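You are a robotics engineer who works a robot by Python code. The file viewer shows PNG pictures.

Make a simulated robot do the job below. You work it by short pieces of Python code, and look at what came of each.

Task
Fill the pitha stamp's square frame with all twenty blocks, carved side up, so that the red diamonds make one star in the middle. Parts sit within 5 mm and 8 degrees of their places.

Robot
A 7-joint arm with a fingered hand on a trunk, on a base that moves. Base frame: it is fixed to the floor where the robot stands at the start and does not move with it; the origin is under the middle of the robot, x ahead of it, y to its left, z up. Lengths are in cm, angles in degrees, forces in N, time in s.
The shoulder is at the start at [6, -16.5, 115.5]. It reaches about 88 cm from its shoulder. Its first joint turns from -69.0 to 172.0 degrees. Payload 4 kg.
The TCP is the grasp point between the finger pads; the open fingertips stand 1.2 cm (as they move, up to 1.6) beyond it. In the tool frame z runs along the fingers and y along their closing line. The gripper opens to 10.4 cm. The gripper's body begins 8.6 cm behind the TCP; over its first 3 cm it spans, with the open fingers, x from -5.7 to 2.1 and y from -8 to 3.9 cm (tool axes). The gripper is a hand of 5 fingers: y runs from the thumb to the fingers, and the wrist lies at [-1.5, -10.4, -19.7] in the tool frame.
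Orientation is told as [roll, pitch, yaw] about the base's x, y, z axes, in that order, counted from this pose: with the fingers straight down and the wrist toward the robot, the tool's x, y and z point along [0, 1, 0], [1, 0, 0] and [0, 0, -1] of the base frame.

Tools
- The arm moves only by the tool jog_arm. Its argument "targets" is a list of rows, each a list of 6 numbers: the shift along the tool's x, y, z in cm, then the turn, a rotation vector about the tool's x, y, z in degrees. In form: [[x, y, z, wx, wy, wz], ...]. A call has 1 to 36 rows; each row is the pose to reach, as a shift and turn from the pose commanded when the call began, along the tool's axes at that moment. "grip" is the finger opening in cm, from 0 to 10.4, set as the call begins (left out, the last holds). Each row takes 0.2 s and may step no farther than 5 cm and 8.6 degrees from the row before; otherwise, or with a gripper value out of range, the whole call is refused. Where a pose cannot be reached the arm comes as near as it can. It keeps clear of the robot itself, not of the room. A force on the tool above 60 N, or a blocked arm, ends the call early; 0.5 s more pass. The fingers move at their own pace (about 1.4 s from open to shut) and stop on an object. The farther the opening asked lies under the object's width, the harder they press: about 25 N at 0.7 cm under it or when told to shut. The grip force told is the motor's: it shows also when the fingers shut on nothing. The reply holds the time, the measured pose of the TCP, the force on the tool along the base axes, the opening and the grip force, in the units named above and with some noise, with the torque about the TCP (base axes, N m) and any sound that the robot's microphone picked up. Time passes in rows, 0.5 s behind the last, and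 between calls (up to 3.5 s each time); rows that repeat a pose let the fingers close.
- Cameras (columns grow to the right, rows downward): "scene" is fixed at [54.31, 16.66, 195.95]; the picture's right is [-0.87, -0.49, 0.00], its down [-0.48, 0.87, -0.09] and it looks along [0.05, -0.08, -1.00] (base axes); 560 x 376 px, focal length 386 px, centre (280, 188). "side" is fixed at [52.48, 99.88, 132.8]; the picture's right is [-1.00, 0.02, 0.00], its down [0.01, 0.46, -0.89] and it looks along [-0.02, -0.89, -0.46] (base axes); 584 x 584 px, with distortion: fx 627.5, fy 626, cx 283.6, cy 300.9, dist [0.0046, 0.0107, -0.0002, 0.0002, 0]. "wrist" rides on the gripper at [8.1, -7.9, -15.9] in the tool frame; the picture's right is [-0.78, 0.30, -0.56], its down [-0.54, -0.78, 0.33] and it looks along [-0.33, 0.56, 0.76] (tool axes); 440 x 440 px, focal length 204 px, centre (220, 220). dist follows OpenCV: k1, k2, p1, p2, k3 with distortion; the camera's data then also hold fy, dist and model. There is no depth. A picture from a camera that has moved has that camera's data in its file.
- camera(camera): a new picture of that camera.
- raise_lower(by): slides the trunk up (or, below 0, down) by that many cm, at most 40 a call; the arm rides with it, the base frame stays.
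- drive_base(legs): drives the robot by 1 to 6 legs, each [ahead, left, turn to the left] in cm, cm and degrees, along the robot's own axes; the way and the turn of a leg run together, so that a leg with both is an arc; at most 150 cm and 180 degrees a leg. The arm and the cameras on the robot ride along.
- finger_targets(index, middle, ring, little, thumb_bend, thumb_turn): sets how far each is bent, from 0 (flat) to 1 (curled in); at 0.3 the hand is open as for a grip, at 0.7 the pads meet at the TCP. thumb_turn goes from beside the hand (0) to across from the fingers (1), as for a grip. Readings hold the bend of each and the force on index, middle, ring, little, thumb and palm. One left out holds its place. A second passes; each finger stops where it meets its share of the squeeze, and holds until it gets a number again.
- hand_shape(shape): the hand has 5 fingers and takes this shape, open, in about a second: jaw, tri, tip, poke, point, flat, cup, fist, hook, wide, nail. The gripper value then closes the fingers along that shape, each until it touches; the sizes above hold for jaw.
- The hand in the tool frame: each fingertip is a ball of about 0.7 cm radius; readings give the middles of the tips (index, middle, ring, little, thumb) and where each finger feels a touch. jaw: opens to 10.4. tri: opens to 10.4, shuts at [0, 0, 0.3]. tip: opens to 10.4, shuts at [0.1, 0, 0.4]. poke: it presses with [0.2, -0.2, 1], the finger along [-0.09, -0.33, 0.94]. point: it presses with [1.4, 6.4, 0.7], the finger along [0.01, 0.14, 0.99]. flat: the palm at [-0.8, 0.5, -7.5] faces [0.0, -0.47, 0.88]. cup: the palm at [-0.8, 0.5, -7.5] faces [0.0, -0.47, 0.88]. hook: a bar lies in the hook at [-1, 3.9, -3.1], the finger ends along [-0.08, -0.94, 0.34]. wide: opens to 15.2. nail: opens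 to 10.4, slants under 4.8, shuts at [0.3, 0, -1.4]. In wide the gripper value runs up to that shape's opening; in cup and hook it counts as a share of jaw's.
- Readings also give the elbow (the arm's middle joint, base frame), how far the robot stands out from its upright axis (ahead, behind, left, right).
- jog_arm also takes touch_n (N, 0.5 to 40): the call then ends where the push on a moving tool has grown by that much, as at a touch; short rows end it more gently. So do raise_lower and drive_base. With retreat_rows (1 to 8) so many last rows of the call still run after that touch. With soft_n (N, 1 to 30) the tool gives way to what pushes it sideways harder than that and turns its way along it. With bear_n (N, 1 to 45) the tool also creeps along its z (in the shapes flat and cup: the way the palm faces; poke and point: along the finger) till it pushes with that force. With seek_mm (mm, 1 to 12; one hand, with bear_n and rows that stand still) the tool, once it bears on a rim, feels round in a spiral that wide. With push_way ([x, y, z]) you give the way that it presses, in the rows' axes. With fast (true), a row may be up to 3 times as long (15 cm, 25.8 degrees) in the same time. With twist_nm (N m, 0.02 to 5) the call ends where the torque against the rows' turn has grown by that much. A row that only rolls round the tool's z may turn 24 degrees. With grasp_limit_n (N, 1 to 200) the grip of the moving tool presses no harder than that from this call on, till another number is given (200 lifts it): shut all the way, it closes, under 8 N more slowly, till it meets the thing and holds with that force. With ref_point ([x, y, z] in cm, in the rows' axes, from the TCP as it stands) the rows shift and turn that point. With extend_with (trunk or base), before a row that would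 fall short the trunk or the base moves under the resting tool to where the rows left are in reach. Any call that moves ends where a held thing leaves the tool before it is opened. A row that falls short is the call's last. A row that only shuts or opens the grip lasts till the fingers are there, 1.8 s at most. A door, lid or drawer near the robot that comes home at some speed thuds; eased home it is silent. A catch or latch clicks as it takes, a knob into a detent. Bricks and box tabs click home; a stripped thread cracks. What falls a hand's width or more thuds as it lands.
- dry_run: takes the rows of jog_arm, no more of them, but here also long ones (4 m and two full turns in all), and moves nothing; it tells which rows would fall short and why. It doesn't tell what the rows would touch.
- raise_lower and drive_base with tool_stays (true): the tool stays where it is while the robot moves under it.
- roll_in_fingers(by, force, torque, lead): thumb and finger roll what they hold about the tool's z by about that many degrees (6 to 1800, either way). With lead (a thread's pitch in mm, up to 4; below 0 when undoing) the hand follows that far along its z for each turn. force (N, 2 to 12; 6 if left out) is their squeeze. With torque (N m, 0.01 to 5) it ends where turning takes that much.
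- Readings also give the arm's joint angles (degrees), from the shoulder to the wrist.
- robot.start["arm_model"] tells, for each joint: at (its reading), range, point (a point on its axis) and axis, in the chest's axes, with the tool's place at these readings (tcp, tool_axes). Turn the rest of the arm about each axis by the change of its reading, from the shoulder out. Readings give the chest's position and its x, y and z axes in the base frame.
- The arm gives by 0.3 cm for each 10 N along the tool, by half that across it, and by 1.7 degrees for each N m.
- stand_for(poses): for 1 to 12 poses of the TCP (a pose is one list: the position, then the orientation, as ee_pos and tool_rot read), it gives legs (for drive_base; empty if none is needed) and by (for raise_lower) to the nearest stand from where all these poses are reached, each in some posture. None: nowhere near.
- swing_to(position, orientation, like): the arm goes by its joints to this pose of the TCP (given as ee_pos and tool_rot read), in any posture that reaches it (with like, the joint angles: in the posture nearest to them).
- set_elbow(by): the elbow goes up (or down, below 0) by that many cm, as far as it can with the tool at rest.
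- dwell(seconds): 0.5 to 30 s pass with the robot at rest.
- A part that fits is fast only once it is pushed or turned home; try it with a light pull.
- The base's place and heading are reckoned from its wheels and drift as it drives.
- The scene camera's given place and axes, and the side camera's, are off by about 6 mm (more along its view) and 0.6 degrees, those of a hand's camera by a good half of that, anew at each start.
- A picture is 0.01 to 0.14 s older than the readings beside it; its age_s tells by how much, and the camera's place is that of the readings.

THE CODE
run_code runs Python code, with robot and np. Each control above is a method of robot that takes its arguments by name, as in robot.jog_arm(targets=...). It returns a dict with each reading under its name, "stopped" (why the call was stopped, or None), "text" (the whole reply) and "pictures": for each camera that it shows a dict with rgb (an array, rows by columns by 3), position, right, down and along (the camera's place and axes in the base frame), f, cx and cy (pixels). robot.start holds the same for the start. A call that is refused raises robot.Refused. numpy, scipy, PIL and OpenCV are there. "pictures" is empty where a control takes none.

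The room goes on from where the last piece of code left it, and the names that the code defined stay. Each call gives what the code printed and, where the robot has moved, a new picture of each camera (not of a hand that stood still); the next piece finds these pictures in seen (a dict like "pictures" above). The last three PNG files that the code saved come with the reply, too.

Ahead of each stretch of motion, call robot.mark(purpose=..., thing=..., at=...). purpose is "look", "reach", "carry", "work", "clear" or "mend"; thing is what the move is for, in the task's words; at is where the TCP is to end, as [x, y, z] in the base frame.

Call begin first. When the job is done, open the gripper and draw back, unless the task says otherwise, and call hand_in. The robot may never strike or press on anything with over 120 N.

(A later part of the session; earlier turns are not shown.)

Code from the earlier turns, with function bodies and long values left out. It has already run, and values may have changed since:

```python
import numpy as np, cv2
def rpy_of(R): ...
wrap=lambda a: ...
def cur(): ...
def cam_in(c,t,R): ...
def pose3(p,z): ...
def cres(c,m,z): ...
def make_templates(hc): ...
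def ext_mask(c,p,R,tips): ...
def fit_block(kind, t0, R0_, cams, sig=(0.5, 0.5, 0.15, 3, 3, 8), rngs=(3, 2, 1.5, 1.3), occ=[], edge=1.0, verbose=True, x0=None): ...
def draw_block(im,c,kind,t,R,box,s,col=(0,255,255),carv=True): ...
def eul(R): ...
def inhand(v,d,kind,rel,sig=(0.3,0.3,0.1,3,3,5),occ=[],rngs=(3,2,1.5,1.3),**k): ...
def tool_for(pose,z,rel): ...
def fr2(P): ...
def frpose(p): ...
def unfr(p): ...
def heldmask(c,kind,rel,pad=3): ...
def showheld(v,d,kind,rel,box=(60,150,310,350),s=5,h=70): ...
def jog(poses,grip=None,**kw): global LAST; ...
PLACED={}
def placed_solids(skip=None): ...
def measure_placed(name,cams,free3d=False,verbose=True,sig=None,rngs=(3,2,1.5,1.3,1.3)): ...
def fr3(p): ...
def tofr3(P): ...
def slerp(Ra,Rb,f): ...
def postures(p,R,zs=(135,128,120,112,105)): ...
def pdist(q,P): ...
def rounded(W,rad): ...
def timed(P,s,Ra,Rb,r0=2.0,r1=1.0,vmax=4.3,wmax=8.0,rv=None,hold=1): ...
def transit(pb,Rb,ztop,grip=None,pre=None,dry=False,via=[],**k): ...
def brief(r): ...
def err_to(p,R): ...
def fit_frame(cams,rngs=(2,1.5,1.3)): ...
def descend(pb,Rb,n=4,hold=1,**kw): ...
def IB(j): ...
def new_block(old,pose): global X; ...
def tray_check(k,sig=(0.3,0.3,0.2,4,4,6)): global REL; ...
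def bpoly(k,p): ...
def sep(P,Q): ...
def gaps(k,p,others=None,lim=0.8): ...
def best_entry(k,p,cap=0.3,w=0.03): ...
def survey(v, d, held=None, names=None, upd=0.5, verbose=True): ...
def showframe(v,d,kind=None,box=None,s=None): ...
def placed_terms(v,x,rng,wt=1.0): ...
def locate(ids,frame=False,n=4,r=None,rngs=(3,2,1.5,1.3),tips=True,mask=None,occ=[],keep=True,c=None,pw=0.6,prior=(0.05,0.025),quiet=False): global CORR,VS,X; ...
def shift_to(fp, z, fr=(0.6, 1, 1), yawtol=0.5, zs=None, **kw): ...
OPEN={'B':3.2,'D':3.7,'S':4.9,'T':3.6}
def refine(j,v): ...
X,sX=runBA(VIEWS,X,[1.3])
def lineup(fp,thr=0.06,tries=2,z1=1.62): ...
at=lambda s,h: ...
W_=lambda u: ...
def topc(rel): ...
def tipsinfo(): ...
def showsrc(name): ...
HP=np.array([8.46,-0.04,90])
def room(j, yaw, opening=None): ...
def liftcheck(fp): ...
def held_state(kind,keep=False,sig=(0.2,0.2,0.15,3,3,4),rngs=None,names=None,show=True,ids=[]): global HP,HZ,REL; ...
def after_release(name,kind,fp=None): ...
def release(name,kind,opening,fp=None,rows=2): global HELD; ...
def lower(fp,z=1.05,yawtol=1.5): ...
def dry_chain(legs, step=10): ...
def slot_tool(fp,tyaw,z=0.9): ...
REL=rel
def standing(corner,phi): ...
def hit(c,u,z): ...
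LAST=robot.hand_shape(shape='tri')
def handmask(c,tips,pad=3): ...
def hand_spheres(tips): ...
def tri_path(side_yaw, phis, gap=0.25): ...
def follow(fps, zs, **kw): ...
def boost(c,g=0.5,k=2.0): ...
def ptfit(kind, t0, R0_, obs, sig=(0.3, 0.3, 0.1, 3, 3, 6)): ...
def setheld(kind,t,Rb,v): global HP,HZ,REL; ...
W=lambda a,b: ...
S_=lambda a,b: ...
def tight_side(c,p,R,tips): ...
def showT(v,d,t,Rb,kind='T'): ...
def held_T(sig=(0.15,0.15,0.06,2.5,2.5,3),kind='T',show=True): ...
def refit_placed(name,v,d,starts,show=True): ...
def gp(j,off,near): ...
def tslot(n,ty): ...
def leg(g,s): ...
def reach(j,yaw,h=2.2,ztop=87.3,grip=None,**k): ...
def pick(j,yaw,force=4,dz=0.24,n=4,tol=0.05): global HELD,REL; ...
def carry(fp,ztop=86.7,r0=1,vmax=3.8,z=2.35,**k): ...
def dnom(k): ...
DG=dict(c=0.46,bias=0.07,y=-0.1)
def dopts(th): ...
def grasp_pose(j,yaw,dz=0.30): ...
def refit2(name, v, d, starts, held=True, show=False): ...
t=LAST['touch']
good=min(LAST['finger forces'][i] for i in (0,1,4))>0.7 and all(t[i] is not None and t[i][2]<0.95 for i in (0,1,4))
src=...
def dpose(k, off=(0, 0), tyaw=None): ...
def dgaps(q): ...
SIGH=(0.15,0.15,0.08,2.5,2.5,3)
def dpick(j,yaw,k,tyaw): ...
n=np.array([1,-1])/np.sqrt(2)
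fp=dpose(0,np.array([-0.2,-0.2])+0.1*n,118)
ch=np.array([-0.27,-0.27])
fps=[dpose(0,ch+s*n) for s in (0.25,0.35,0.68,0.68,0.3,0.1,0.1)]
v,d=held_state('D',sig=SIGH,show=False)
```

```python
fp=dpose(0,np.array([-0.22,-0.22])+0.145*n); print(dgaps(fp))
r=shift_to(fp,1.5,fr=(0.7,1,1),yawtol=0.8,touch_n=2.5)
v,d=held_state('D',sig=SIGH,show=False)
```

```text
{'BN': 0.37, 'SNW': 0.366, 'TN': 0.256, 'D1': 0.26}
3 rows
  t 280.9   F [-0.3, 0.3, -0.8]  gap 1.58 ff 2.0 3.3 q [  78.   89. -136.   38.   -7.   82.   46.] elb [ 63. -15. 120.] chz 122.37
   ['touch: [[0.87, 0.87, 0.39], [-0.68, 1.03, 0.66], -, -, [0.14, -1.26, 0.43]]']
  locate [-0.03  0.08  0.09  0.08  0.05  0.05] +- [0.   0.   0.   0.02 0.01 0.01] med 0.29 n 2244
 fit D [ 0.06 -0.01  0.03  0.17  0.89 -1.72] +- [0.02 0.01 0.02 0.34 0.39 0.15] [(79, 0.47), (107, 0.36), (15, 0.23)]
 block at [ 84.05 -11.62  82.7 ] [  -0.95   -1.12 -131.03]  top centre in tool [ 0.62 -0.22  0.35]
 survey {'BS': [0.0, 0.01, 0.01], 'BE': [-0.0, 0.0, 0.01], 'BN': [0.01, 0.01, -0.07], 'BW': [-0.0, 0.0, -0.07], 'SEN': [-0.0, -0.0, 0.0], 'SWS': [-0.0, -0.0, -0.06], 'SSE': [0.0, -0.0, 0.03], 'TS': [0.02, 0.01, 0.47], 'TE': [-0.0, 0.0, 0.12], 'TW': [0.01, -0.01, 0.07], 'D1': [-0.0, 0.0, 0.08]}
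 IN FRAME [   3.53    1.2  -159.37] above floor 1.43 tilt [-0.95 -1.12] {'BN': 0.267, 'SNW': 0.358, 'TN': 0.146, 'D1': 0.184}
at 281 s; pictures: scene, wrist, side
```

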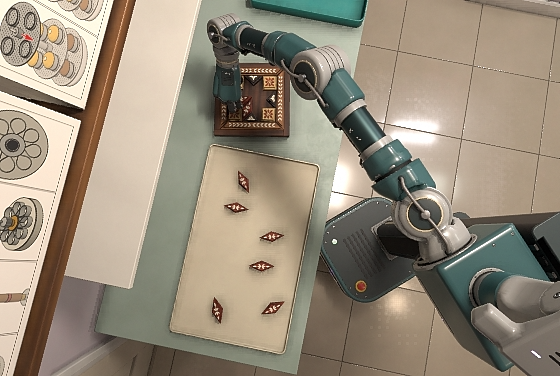

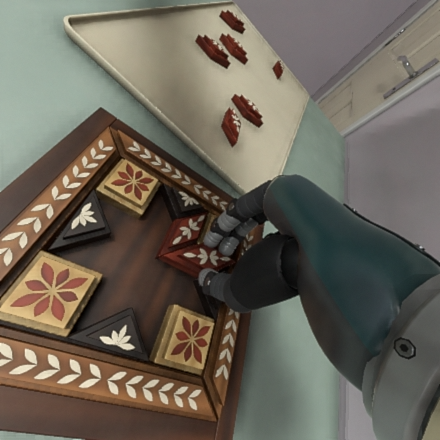

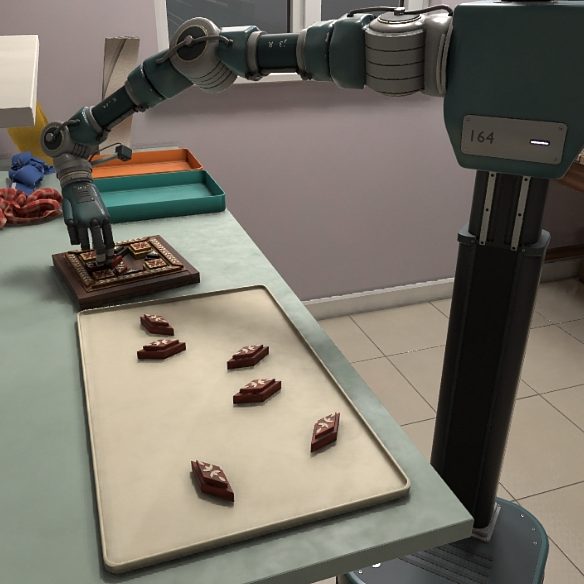

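```python
fp=np.array([3.5,1.21,-158.3]); print(dgaps(fp))
r=shift_to(fp,1.03,fr=(0.7,1,1),zs=(0.4,1,1),yawtol=0.5,touch_n=2.5)
v,d=held_state('D',sig=SIGH)
```

```text
{'BN': 0.322, 'SNW': 0.356, 'TN': 0.238, 'D1': 0.216}
3 rows
  t 281.7   F [0.3, 0.4, 0.6]  gap 1.61 ff 2.1 3.3 q [  76.   88. -137.   37.   -4.   83.   44.] elb [ 63. -15. 120.] chz 122.37
   ['touch: [[0.89, 0.86, 0.46], [-0.7, 0.97, 0.67], -, -, [0.16, -1.24, 0.26]]']
  locate [ 0.    0.08  0.05  0.12  0.12 -0.01] +- [0.   0.   0.   0.02 0.01 0.01] med 0.29 n 2232
 fit D [-0.01 -0.   -0.01 -0.39  0.22 -0.12] +- [0.02 0.01 0.03 0.38 0.42 0.16] [(76, 0.51), (107, 0.34), (14, 0.36)]
 block at [ 83.99 -11.66  82.37] [  -1.38   -0.91 -130.13]  top centre in tool [ 0.62 -0.22  0.36]
 survey {'BS': [-0.0, 0.01, 0.01], 'BE': [0.0, 0.0, 0.0], 'BN': [0.0, 0.01, -0.02], 'BW': [-0.01, 0.0, -0.06], 'SEN': [0.0, -0.0, 0.0], 'SWS': [-0.0, -0.01, 0.0], 'SSE': [0.0, 0.0, 0.0], 'TS': [0.01, 0.01, 0.2], 'TE': [-0.0, 0.0, 0.23], 'TW': [0.01, 0.0, 0.44], 'D1': [-0.0, 0.0, 0.08]}
 IN FRAME [   3.46    1.19 -158.47] above floor 1.10 tilt [-1.38 -0.91] {'BN': 0.362, 'SNW': 0.373, 'TN': 0.245, 'D1': 0.19}
at 282 s; pictures: scene, wrist, side, b.png, c.png
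```

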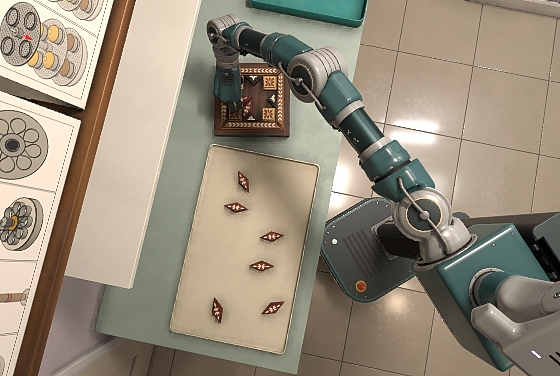

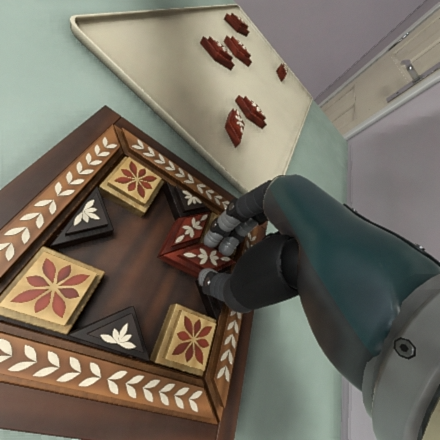

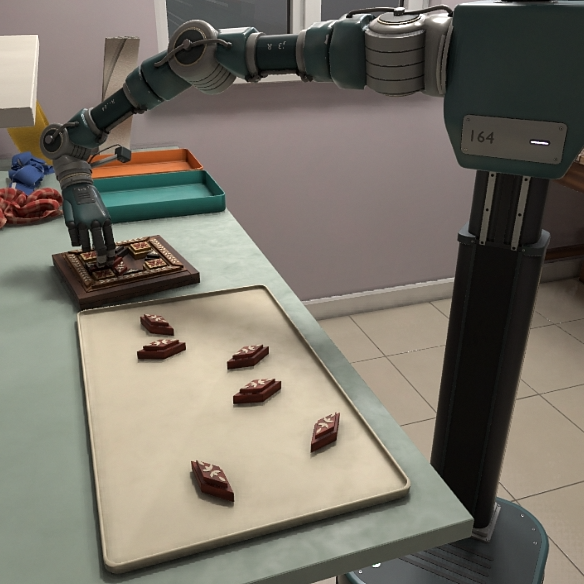

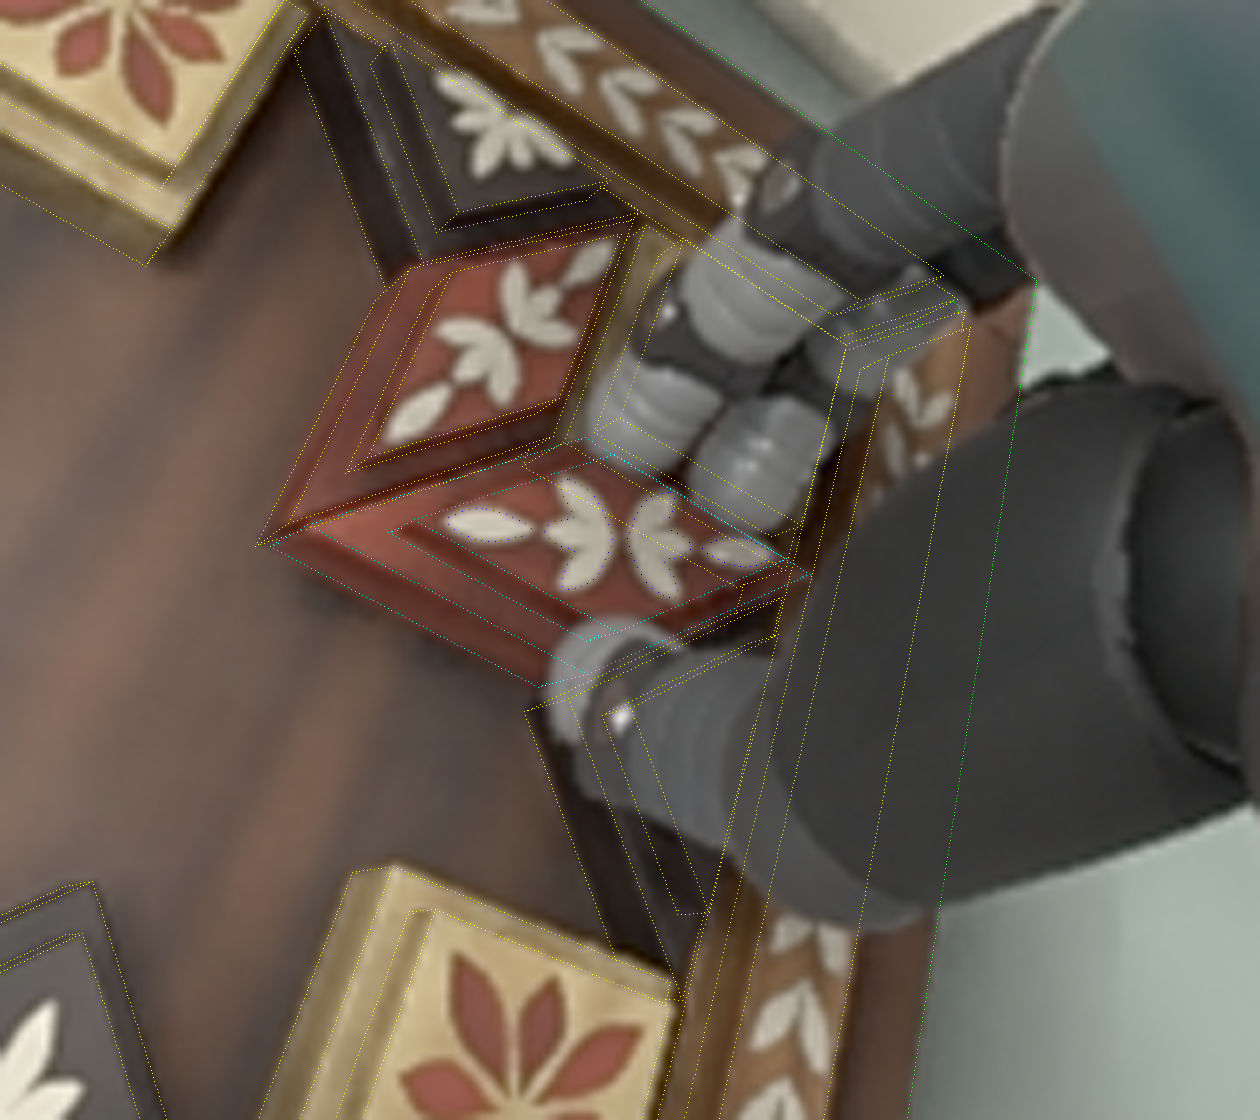

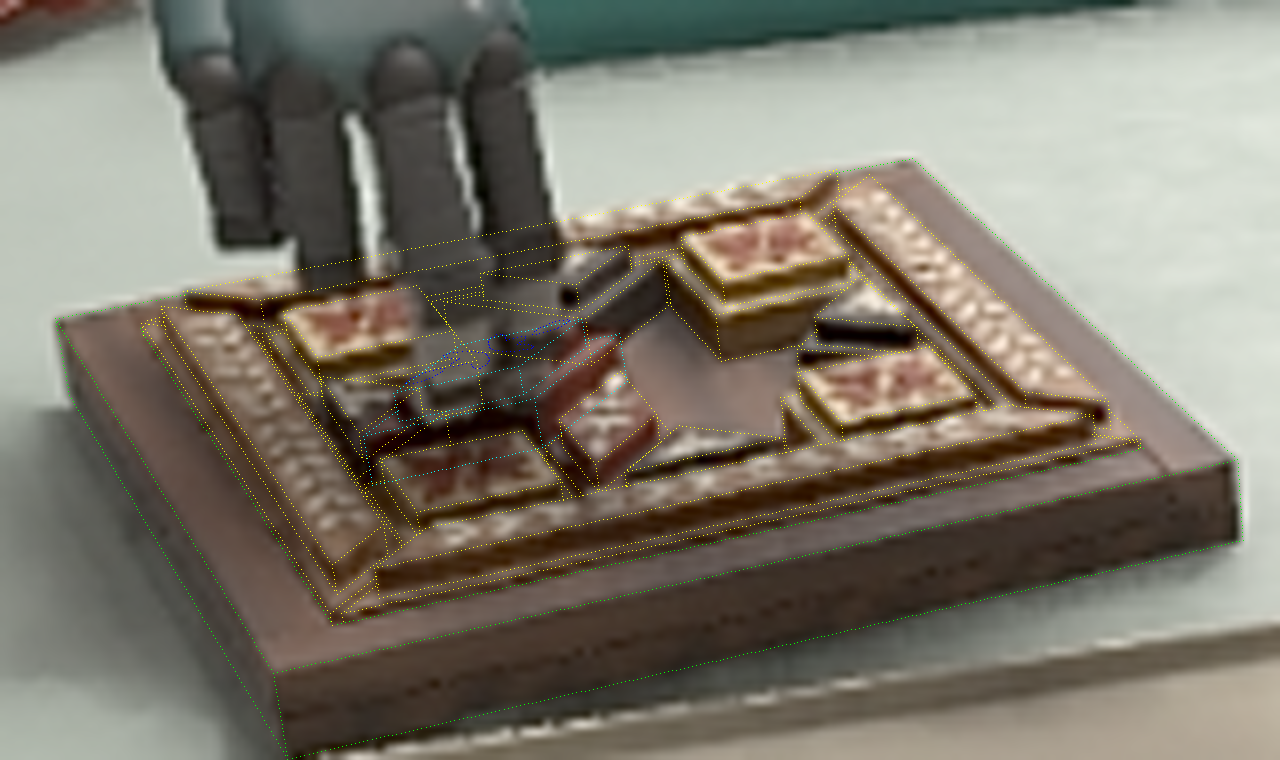

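```python
fp=dpose(0,(0.18,0.18)); print(fp,dgaps(fp))
r=shift_to(fp,1.0,fr=(0.5,1,1),zs=(0.8,1,1),yawtol=0.5,touch_n=2.0)
v,d=held_state('D',sig=SIGH,show=False)
```

```text
[   3.76    1.66 -157.5 ] {'BN': 0.08, 'SNW': -0.139, 'TN': 0.403, 'D1': 0.118}
3 rows
  t 282.6   F [-0.4, -0.4, 0.8]  gap 1.61 ff 2.1 3.2 q [  77.   88. -137.   38.   -6.   83.   45.] elb [ 63. -15. 120.] chz 122.37
   ['touch: [[0.9, 0.95, 0.41], [-0.75, 0.91, 0.46], -, -, [0.13, -1.34, 0.43]]']
  locate [-0.01  0.01 -0.07  0.04  0.09  0.09] +- [0.   0.   0.   0.02 0.01 0.01] med 0.28 n 2162
 fit D [ 0.   -0.01 -0.01  0.07 -1.07 -0.29] +- [0.02 0.01 0.03 0.36 0.4  0.15] [(81, 0.4), (108, 0.29), (13, 0.26)]
 block at [ 84.03 -11.18  82.33] [  -0.97   -2.24 -129.31]  top centre in tool [ 0.62 -0.21  0.36]
 survey {'BS': [-0.0, 0.0, 0.05], 'BE': [-0.0, -0.0, -0.04], 'BN': [-0.01, -0.01, 0.08], 'BW': [0.0, 0.0, -0.0], 'SEN': [0.0, -0.0, -0.03], 'SWS': [0.0, 0.0, 0.01], 'SSE': [0.0, 0.0, 0.04], 'TS': [-0.0, 0.0, 0.14], 'TE': [-0.0, -0.0, -0.08], 'TW': [0.0, 0.0, -0.42], 'D1': [0.0, 0.0, -0.02]}
 IN FRAME [   3.73    1.59 -157.65] above floor 1.06 tilt [-0.97 -2.24] {'BN': 0.11, 'SNW': -0.054, 'TN': 0.378, 'D1': 0.143}
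at 283 s; pictures: scene, wrist, side
```

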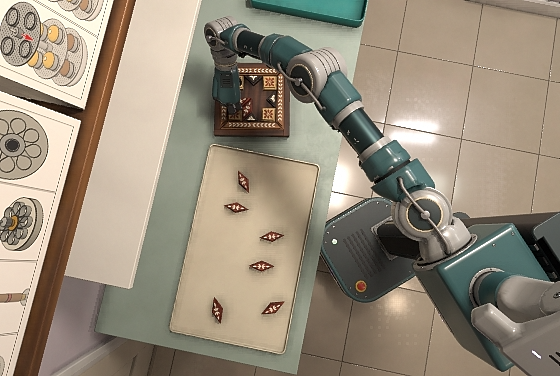

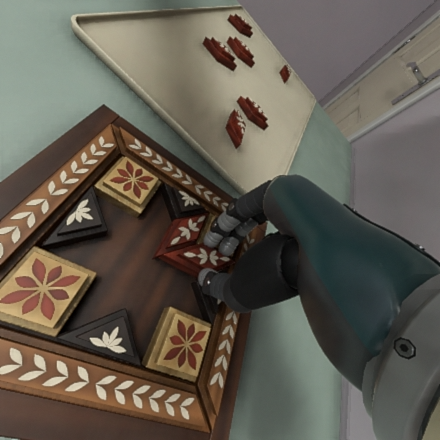

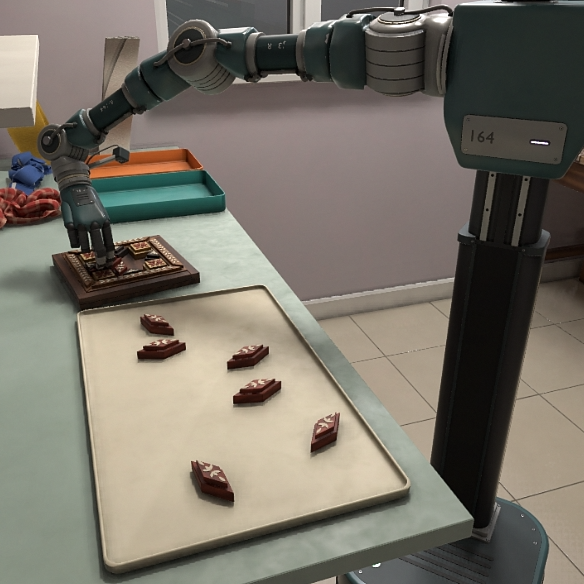

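```python
r=shift_to(dpose(0,(0.19,0.21)),1.02,fr=(1,1),yawtol=1.0,touch_n=2.0)
v,d=held_state('D',sig=SIGH,show=False)
v,d=release('D0','D',2.8)
refit2('D0',v,d,[HP,HP+[0.0,-0.15,0],HP+[-0.15,-0.15,0],HP+[0,-0.1,3],HP+[0,-0.1,-3]])
print(PLACED['D0'][1]-dnom(0)); print('D7',dgaps(dnom(7)))
```

```text
2 rows
  t 283.4   F [0.2, -0.2, 0.1]  gap 1.61 ff 2.1 3.3 q [  77.   88. -137.   38.   -6.   83.   45.] elb [ 63. -15. 120.] chz 122.37
   ['touch: [[0.89, 0.89, 0.42], [-0.76, 0.97, 0.63], -, -, [0.25, -1.31, 0.46]]']
  locate [-0.06  0.01 -0.05  0.07  0.06  0.07] +- [0.   0.   0.   0.02 0.01 0.01] med 0.29 n 2160
 fit D [ 0.01  0.    0.   -0.    0.21  0.07] +- [0.02 0.01 0.03 0.36 0.4  0.16] [(80, 0.36), (108, 0.29), (13, 0.29)]
 block at [ 84.01 -11.13  82.27] [  -0.97   -2.06 -129.28]  top centre in tool [ 0.64 -0.22  0.36]
 survey {'BS': [-0.0, 0.0, 0.02], 'BE': [-0.0, -0.0, -0.02], 'BN': [0.0, -0.0, -0.02], 'BW': [0.0, -0.0, -0.02], 'SEN': [0.0, -0.0, -0.01], 'SWS': [0.0, 0.0, -0.03], 'SSE': [0.0, -0.0, 0.07], 'TS': [0.0, 0.0, -0.01], 'TE': [-0.0, -0.0, -0.07], 'TW': [0.0, -0.01, -0.19], 'D1': [0.0, -0.0, -0.0]}
 IN FRAME [   3.73    1.65 -157.61] above floor 1.00 tilt [-0.97 -2.06] {'BN': 0.105, 'SNW': -0.117, 'TN': 0.416, 'D1': 0.105}
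2 rows
  t 284.8   F [0.0, -0.2, 0.0] [0.07, -0.16, 0.22] gap 2.61 ff 0.1 0.0 q [  77.   88. -137.   38.   -6.   83.   45.] elb [ 63. -15. 120.] chz 122.37
  locate [-0.14 -0.    0.05  0.02  0.07  0.12] +- [0.   0.   0.   0.02 0.01 0.01] med 0.29 n 2139
 fit D [ 0.03  0.02  0.06 -0.41 -0.58  0.16] +- [0.02 0.01 0.04 0.31 0.44 0.15] [(103, 0.32), (127, 0.26), (3, 0.28)]
 PLACED D0 [   3.77    1.48 -156.71] free fit: z 0.06 tilt [-0.41 -0.58] {'BN': 0.091, 'SNW': 0.002, 'TN': 0.257, 'D1': 0.246}
 survey {'BS': [-0.0, 0.0, -0.0], 'BE': [-0.0, -0.0, -0.03], 'BN': [0.0, -0.0, -0.04], 'BW': [0.01, 0.0, 0.0], 'SEN': [-0.0, -0.0, -0.05], 'SWS': [0.0, 0.0, -0.01], 'SSE': [-0.0, -0.0, -0.02], 'TS': [0.0, 0.0, 0.05], 'TE': [-0.0, -0.0, -0.11], 'TW': [0.0, 0.0, 0.17], 'D1': [0.0, 0.0, -0.02]}
  D0 [   3.77    1.48 -156.71] score 86 n 136 moved [ 0.  0. -0.]
[   0.19   -0.01 -179.21]
D7 {'BN': 0.252, 'SEN': 0.085, 'TN': -0.018, 'D1': 0.203, 'D0': 0.054}
at 285 s; pictures: scene, wrist, side, b.png, c.png
```

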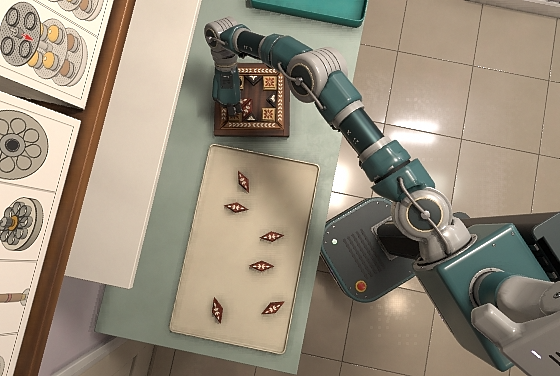

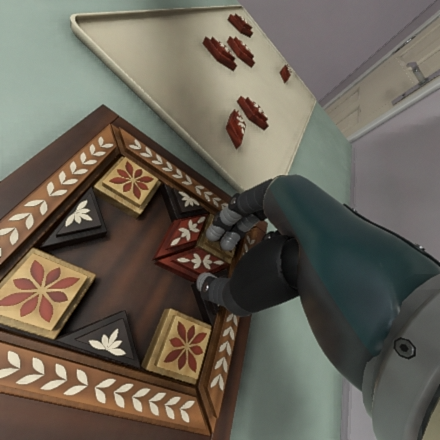

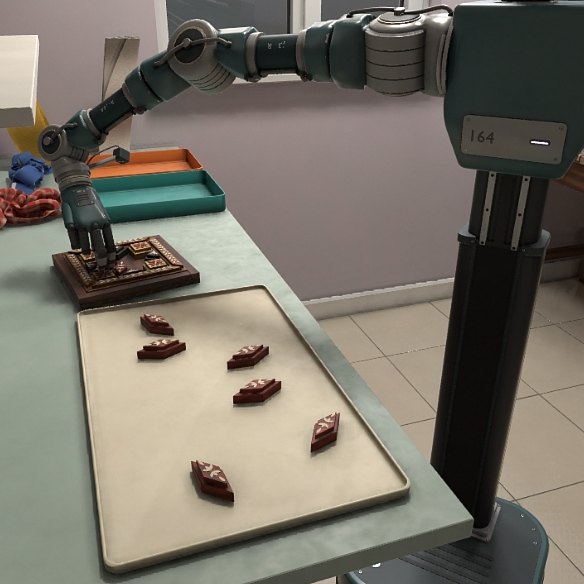

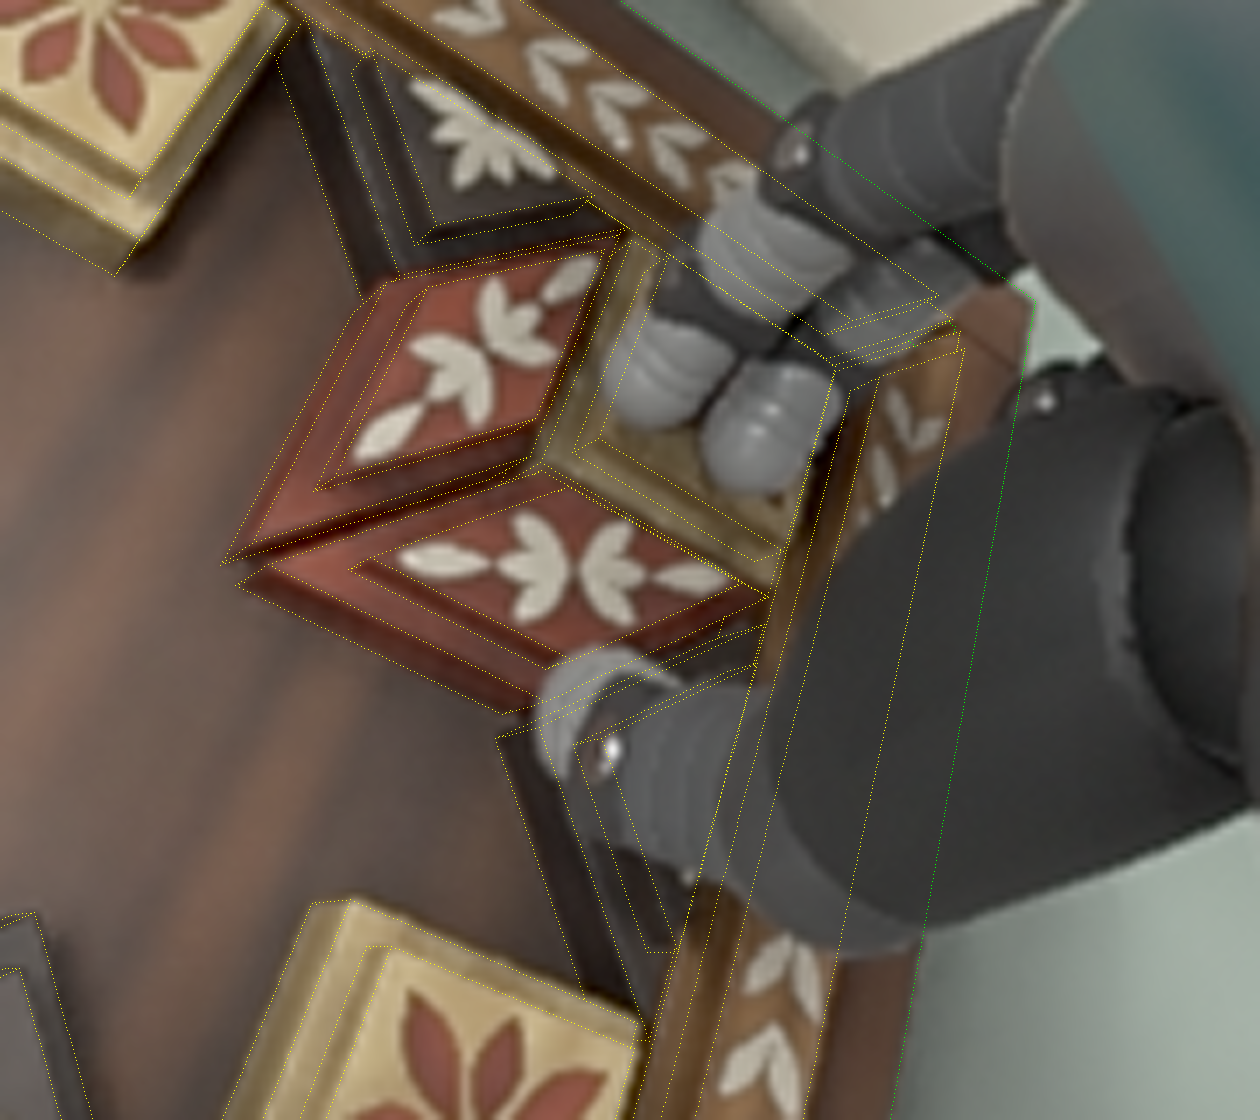

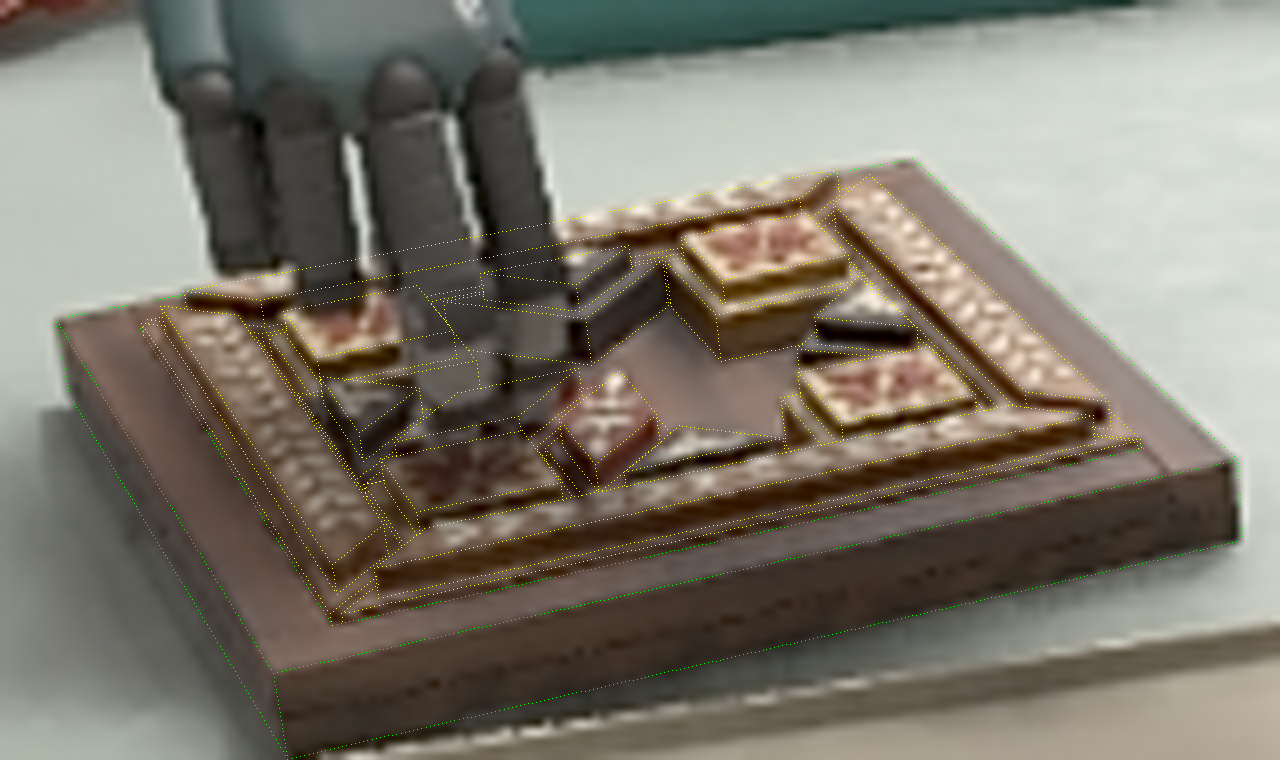

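```python
PLACED['SNW'][1]=np.array([5.17,5.15,89.7]); DG['bias']=-0.02
v=reach(22,87.5); refine(22,v)
print(LAST['finger_gap'])
```

```text
12 rows
  t 288.0   F [-0.5, 0.0, -0.3]  gap 2.61 ff 0.0 0.1 q [ 59.  97. -96. 108. -70.  19. 142.] elb [ 61. -18. 124.] chz 122.66
  locate [-0.08  0.03 -0.04 -0.03  0.04  0.02] +- [0.   0.   0.01 0.01 0.02 0.01] med 0.57 n 853
  error in tool axes [-0.03  0.12  0.08] [-0.15  0.09  0.  ]
  refine 22 [ 0.01 -0.01 -0.21]
2.61
at 288 s; pictures: scene, wrist, side
```

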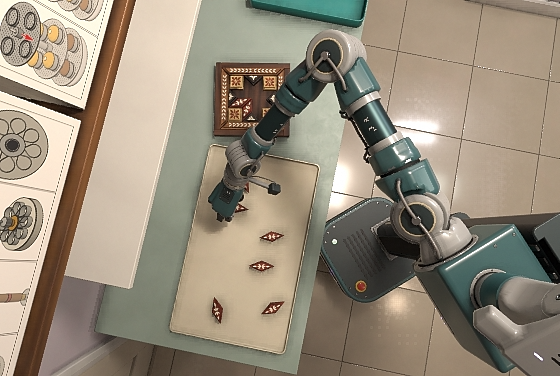

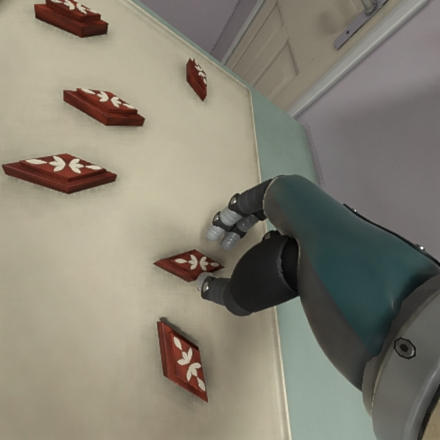

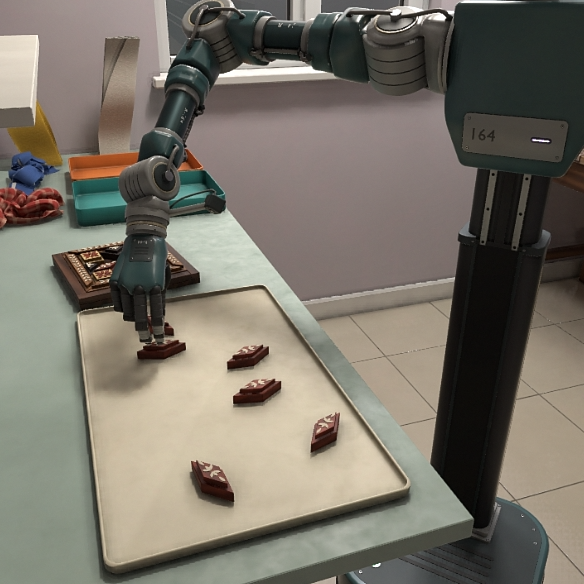

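```python
ok=dpick(22,87.5,7,73); print(ok)
```

```text
5 rows
  t 289.4   F [0.0, -0.3, -0.1]  gap 3.05 ff 0.0 0.0 q [ 58.  95. -98. 106. -66.  16. 137.] elb [ 62. -18. 123.] chz 122.66
  locate [ 0.01  0.16 -0.06 -0.11  0.07 -0.03] +- [0.   0.   0.   0.01 0.02 0.01] med 0.61 n 816
  error in tool axes [-0.11  0.02 -0.06] [-0.19  0.1  -0.14]
  open tips [[0.81, 2.33, 0.32], [-0.9, 2.4, 0.38], [-0.05, -2.52, 0.36]]
7 rows
  t 291.0   F [-0.2, -0.3, 0.4] [-0.27, 0.24, 0.74] gap 1.58 ff 2.8 4.7 q [ 58.  95. -98. 106. -67.  16. 137.] elb [ 62. -18. 123.] chz 122.66
   ['touch: [[0.95, 0.89, 0.49], [-0.76, 1.18, 0.85], -, -, [0.05, -1.24, 0.41]]']
  locate [-0.    0.12 -0.1  -0.04  0.08 -0.01] +- [0.   0.   0.   0.01 0.02 0.01] med 0.62 n 721
  error in tool axes [ 0.04 -0.01 -0.08] [-0.21  0.07 -0.12]
 fit D [ 0.05  0.01  0.   -0.12 -0.49  2.47] +- [0.01 0.   0.01 0.23 0.23 0.11] [(74, 0.49), (111, 0.41), (52, 0.39)]
 block at [69.41 16.68 80.64] [  -0.13   -0.49 -157.75]  top centre in tool [ 0.45 -0.12  0.36]
[2.8, 2.6, 0.0, 0.1, 4.7, 0.0] 3.7 [[0.88, 1.5, 0.46], [-0.8, 1.59, 0.5], [0.0, -1.7, 0.26]]
3 rows
  t 291.9   F [0.5, 0.3, 0.0]  gap 1.57 ff 2.8 4.6 q [ 58.  97. -96. 107. -69.  18. 140.] elb [ 61. -18. 123.] chz 122.66
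   ['touch: [[0.94, 0.93, 0.54], [-0.71, 1.2, 0.77], -, -, [0.07, -1.19, 0.42]]']
  locate [-0.03  0.11 -0.06 -0.02  0.1   0.01] +- [0.   0.   0.01 0.01 0.02 0.01] med 0.63 n 734
 fit D [-0.01 -0.01 -0.01  0.37  0.09 -0.12] +- [0.01 0.   0.01 0.24 0.24 0.12] [(75, 0.58), (101, 0.39), (51, 0.24)]
 block at [69.44 16.61 82.13] [   0.26   -0.33 -157.86]  top centre in tool [ 0.44 -0.11  0.37]
 lift: slid 0.01 turned [ 0.3  -0.24  0.11] OK
True
at 292 s; pictures: scene, wrist, side, b.png, c.png
```

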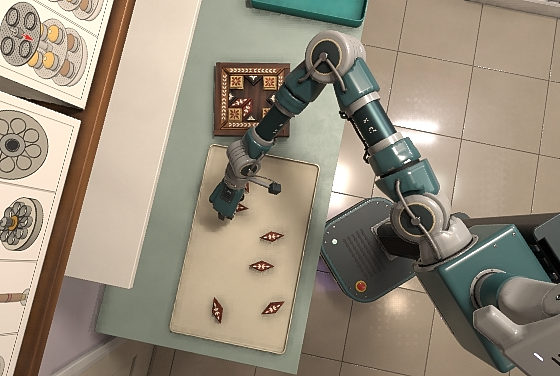

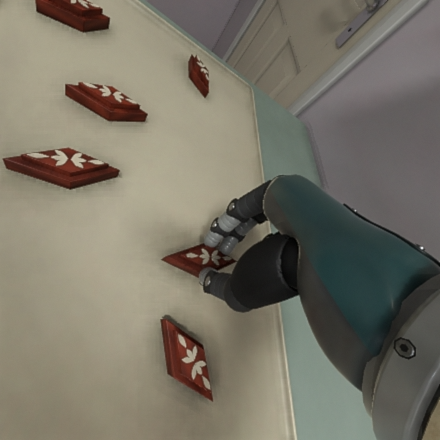

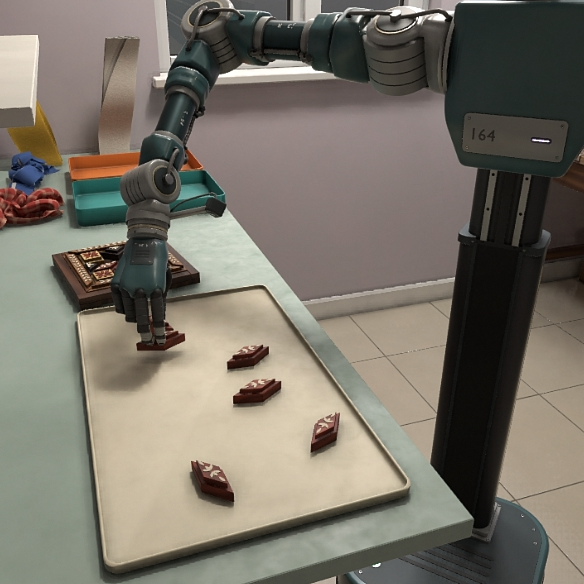

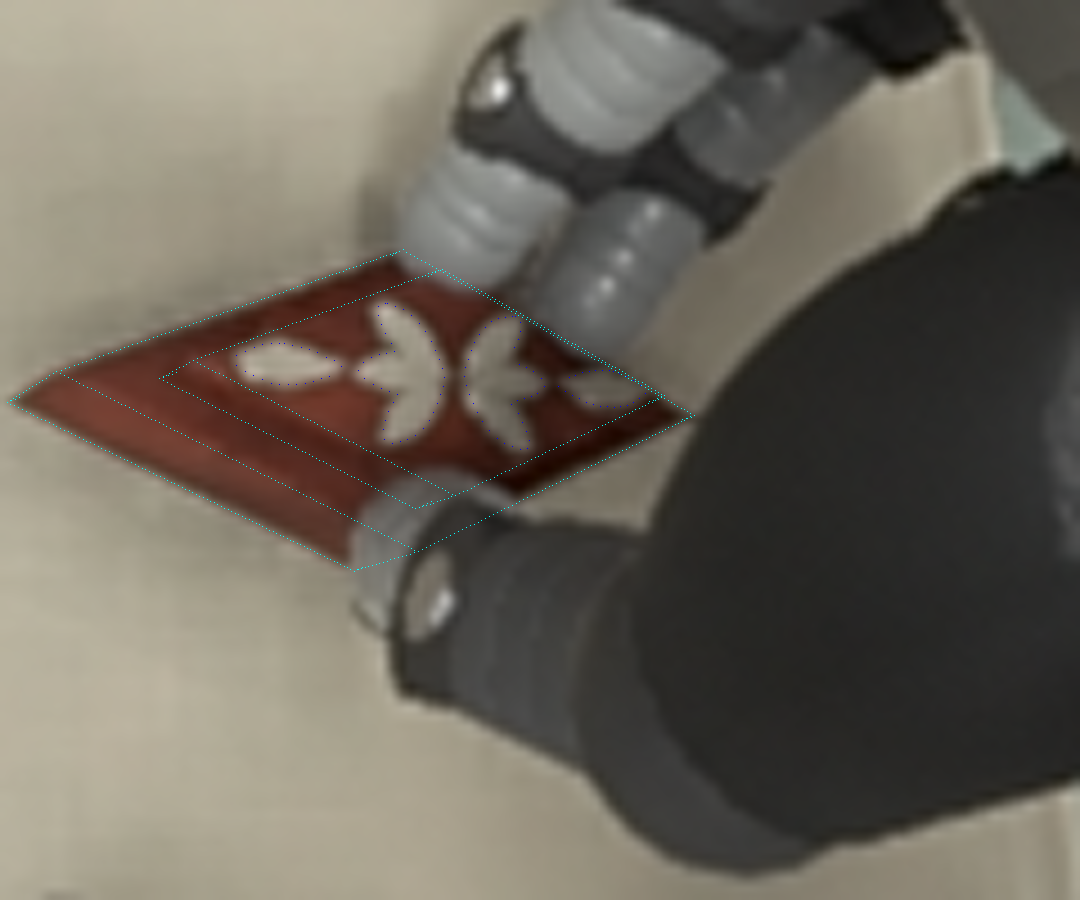

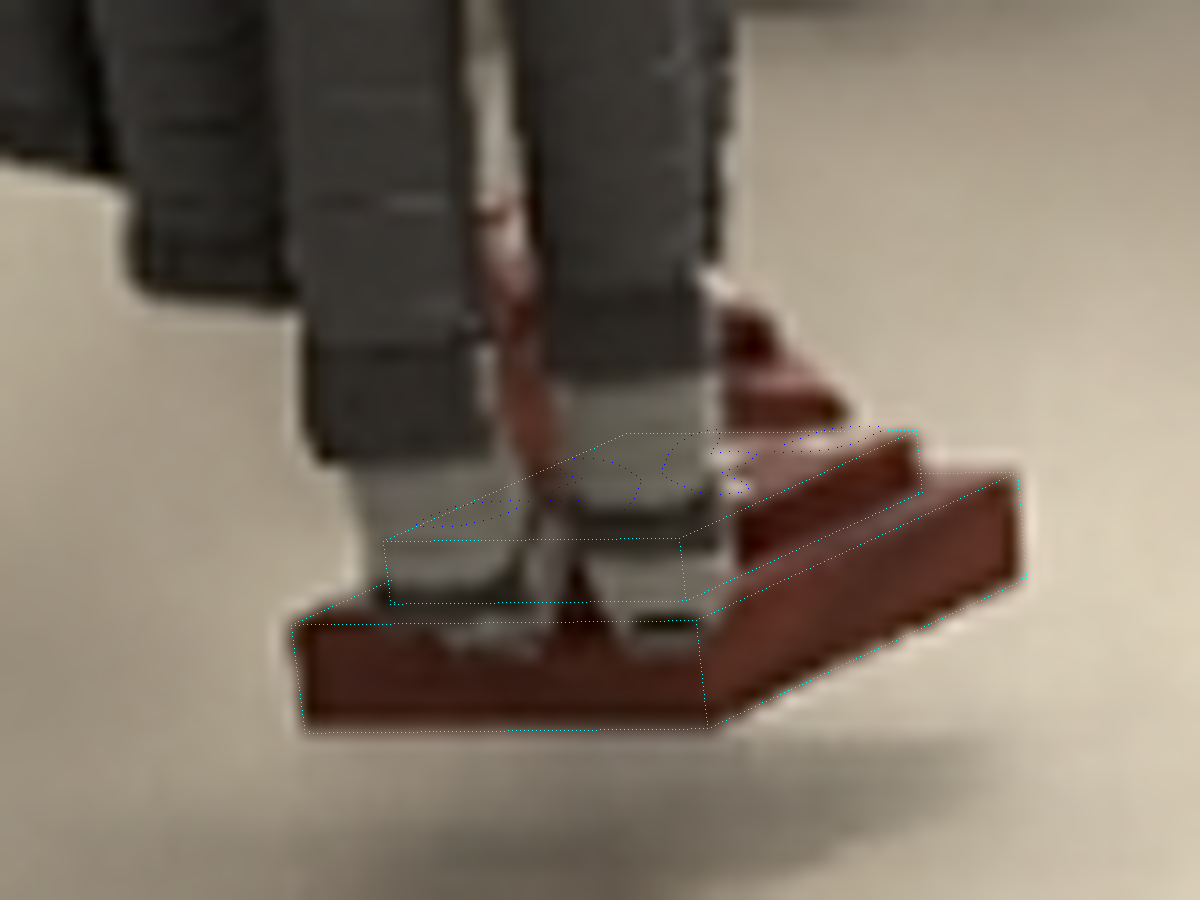

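```python
fp=dpose(7,(-0.4,0.1),73); print(fp,dgaps(fp))
v,d=carry(fp)
for nme in ('D0','SNW','SEN','TN'): refit2(nme,v,d,[PLACED[nme][1]])
print('D7',dgaps(dnom(7)),'D0',gaps('D',PLACED['D0'][1],{k:PLACED[k] for k in PLACED if k!='D0'}))
```

```text
[  3.18  -1.38 157.5 ] {'SEN': 0.186, 'TN': 0.196, 'D1': 0.103, 'D0': -0.046}
14 rows
  t 295.0   F [0.4, 0.4, 0.2]  gap 1.47 ff 2.5 4.7 q [  88.  112. -124.   64.  -24.   51.   86.] elb [ 55. -25. 122.] chz 122.54
   ['touch: [[0.86, 1.03, 0.49], [-0.67, 1.1, 0.72], -, -, [-0.01, -1.22, 0.43]]']
   [2.5, 2.1, 0.0, 0.0, 4.7, 0.1]
  locate [-0.05  0.01  0.09  0.11  0.09  0.08] +- [0.   0.   0.   0.01 0.02 0.01] med 0.29 n 2556
 fit D [-0.01  0.02 -0.04  0.15  0.02 -1.75] +- [0.01 0.01 0.02 0.33 0.37 0.16] [(72, 0.56), (108, 0.27), (34, 0.4)]
 block at [ 84.75 -14.06  83.67] [   0.3     0.08 -176.05]  top centre in tool [ 0.43 -0.12  0.41]
 survey {'BS': [-0.0, 0.0, -0.08], 'BE': [0.01, 0.0, 0.06], 'BN': [0.01, -0.02, 0.14], 'BW': [0.0, 0.01, 0.04], 'SNW': [0.01, 0.02, 0.35], 'SWS': [-0.01, 0.01, 0.01], 'SSE': [-0.01, 0.01, -0.12], 'TS': [-0.01, 0.0, -0.84], 'TE': [0.01, 0.01, -0.76], 'TW': [0.0, -0.0, -0.33], 'D1': [-0.0, -0.0, -0.1], 'D0': [0.02, 0.0, -0.04]}
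 IN FRAME [  2.99  -1.29 155.61] above floor 2.40 tilt [0.3  0.08] {'SEN': 0.171, 'TN': 0.292, 'D1': -0.092, 'D0': -0.23}
  D0 [   3.78    1.48 -156.75] score 91 n 121 moved [ 0.01  0.   -0.02]
  SNW [ 5.18  5.17 90.06] score 65 n 152 moved [0.   0.01 0.18]
  SEN [ 4.94 -5.05 89.94] score 6 n 152 moved [-0.02  0.   -0.16]
  TN [ 6.02 -0.34 90.91] score 13 n 38 moved [-0.05 -0.05  1.2 ]
D7 {'BN': 0.258, 'SEN': 0.086, 'TN': -0.092, 'D1': 0.205, 'D0': 0.059} D0 {'BN': 0.078, 'SNW': 0.171, 'TN': 0.254, 'D1': 0.253}
at 295 s; pictures: scene, wrist, side, b.png, c.png
```

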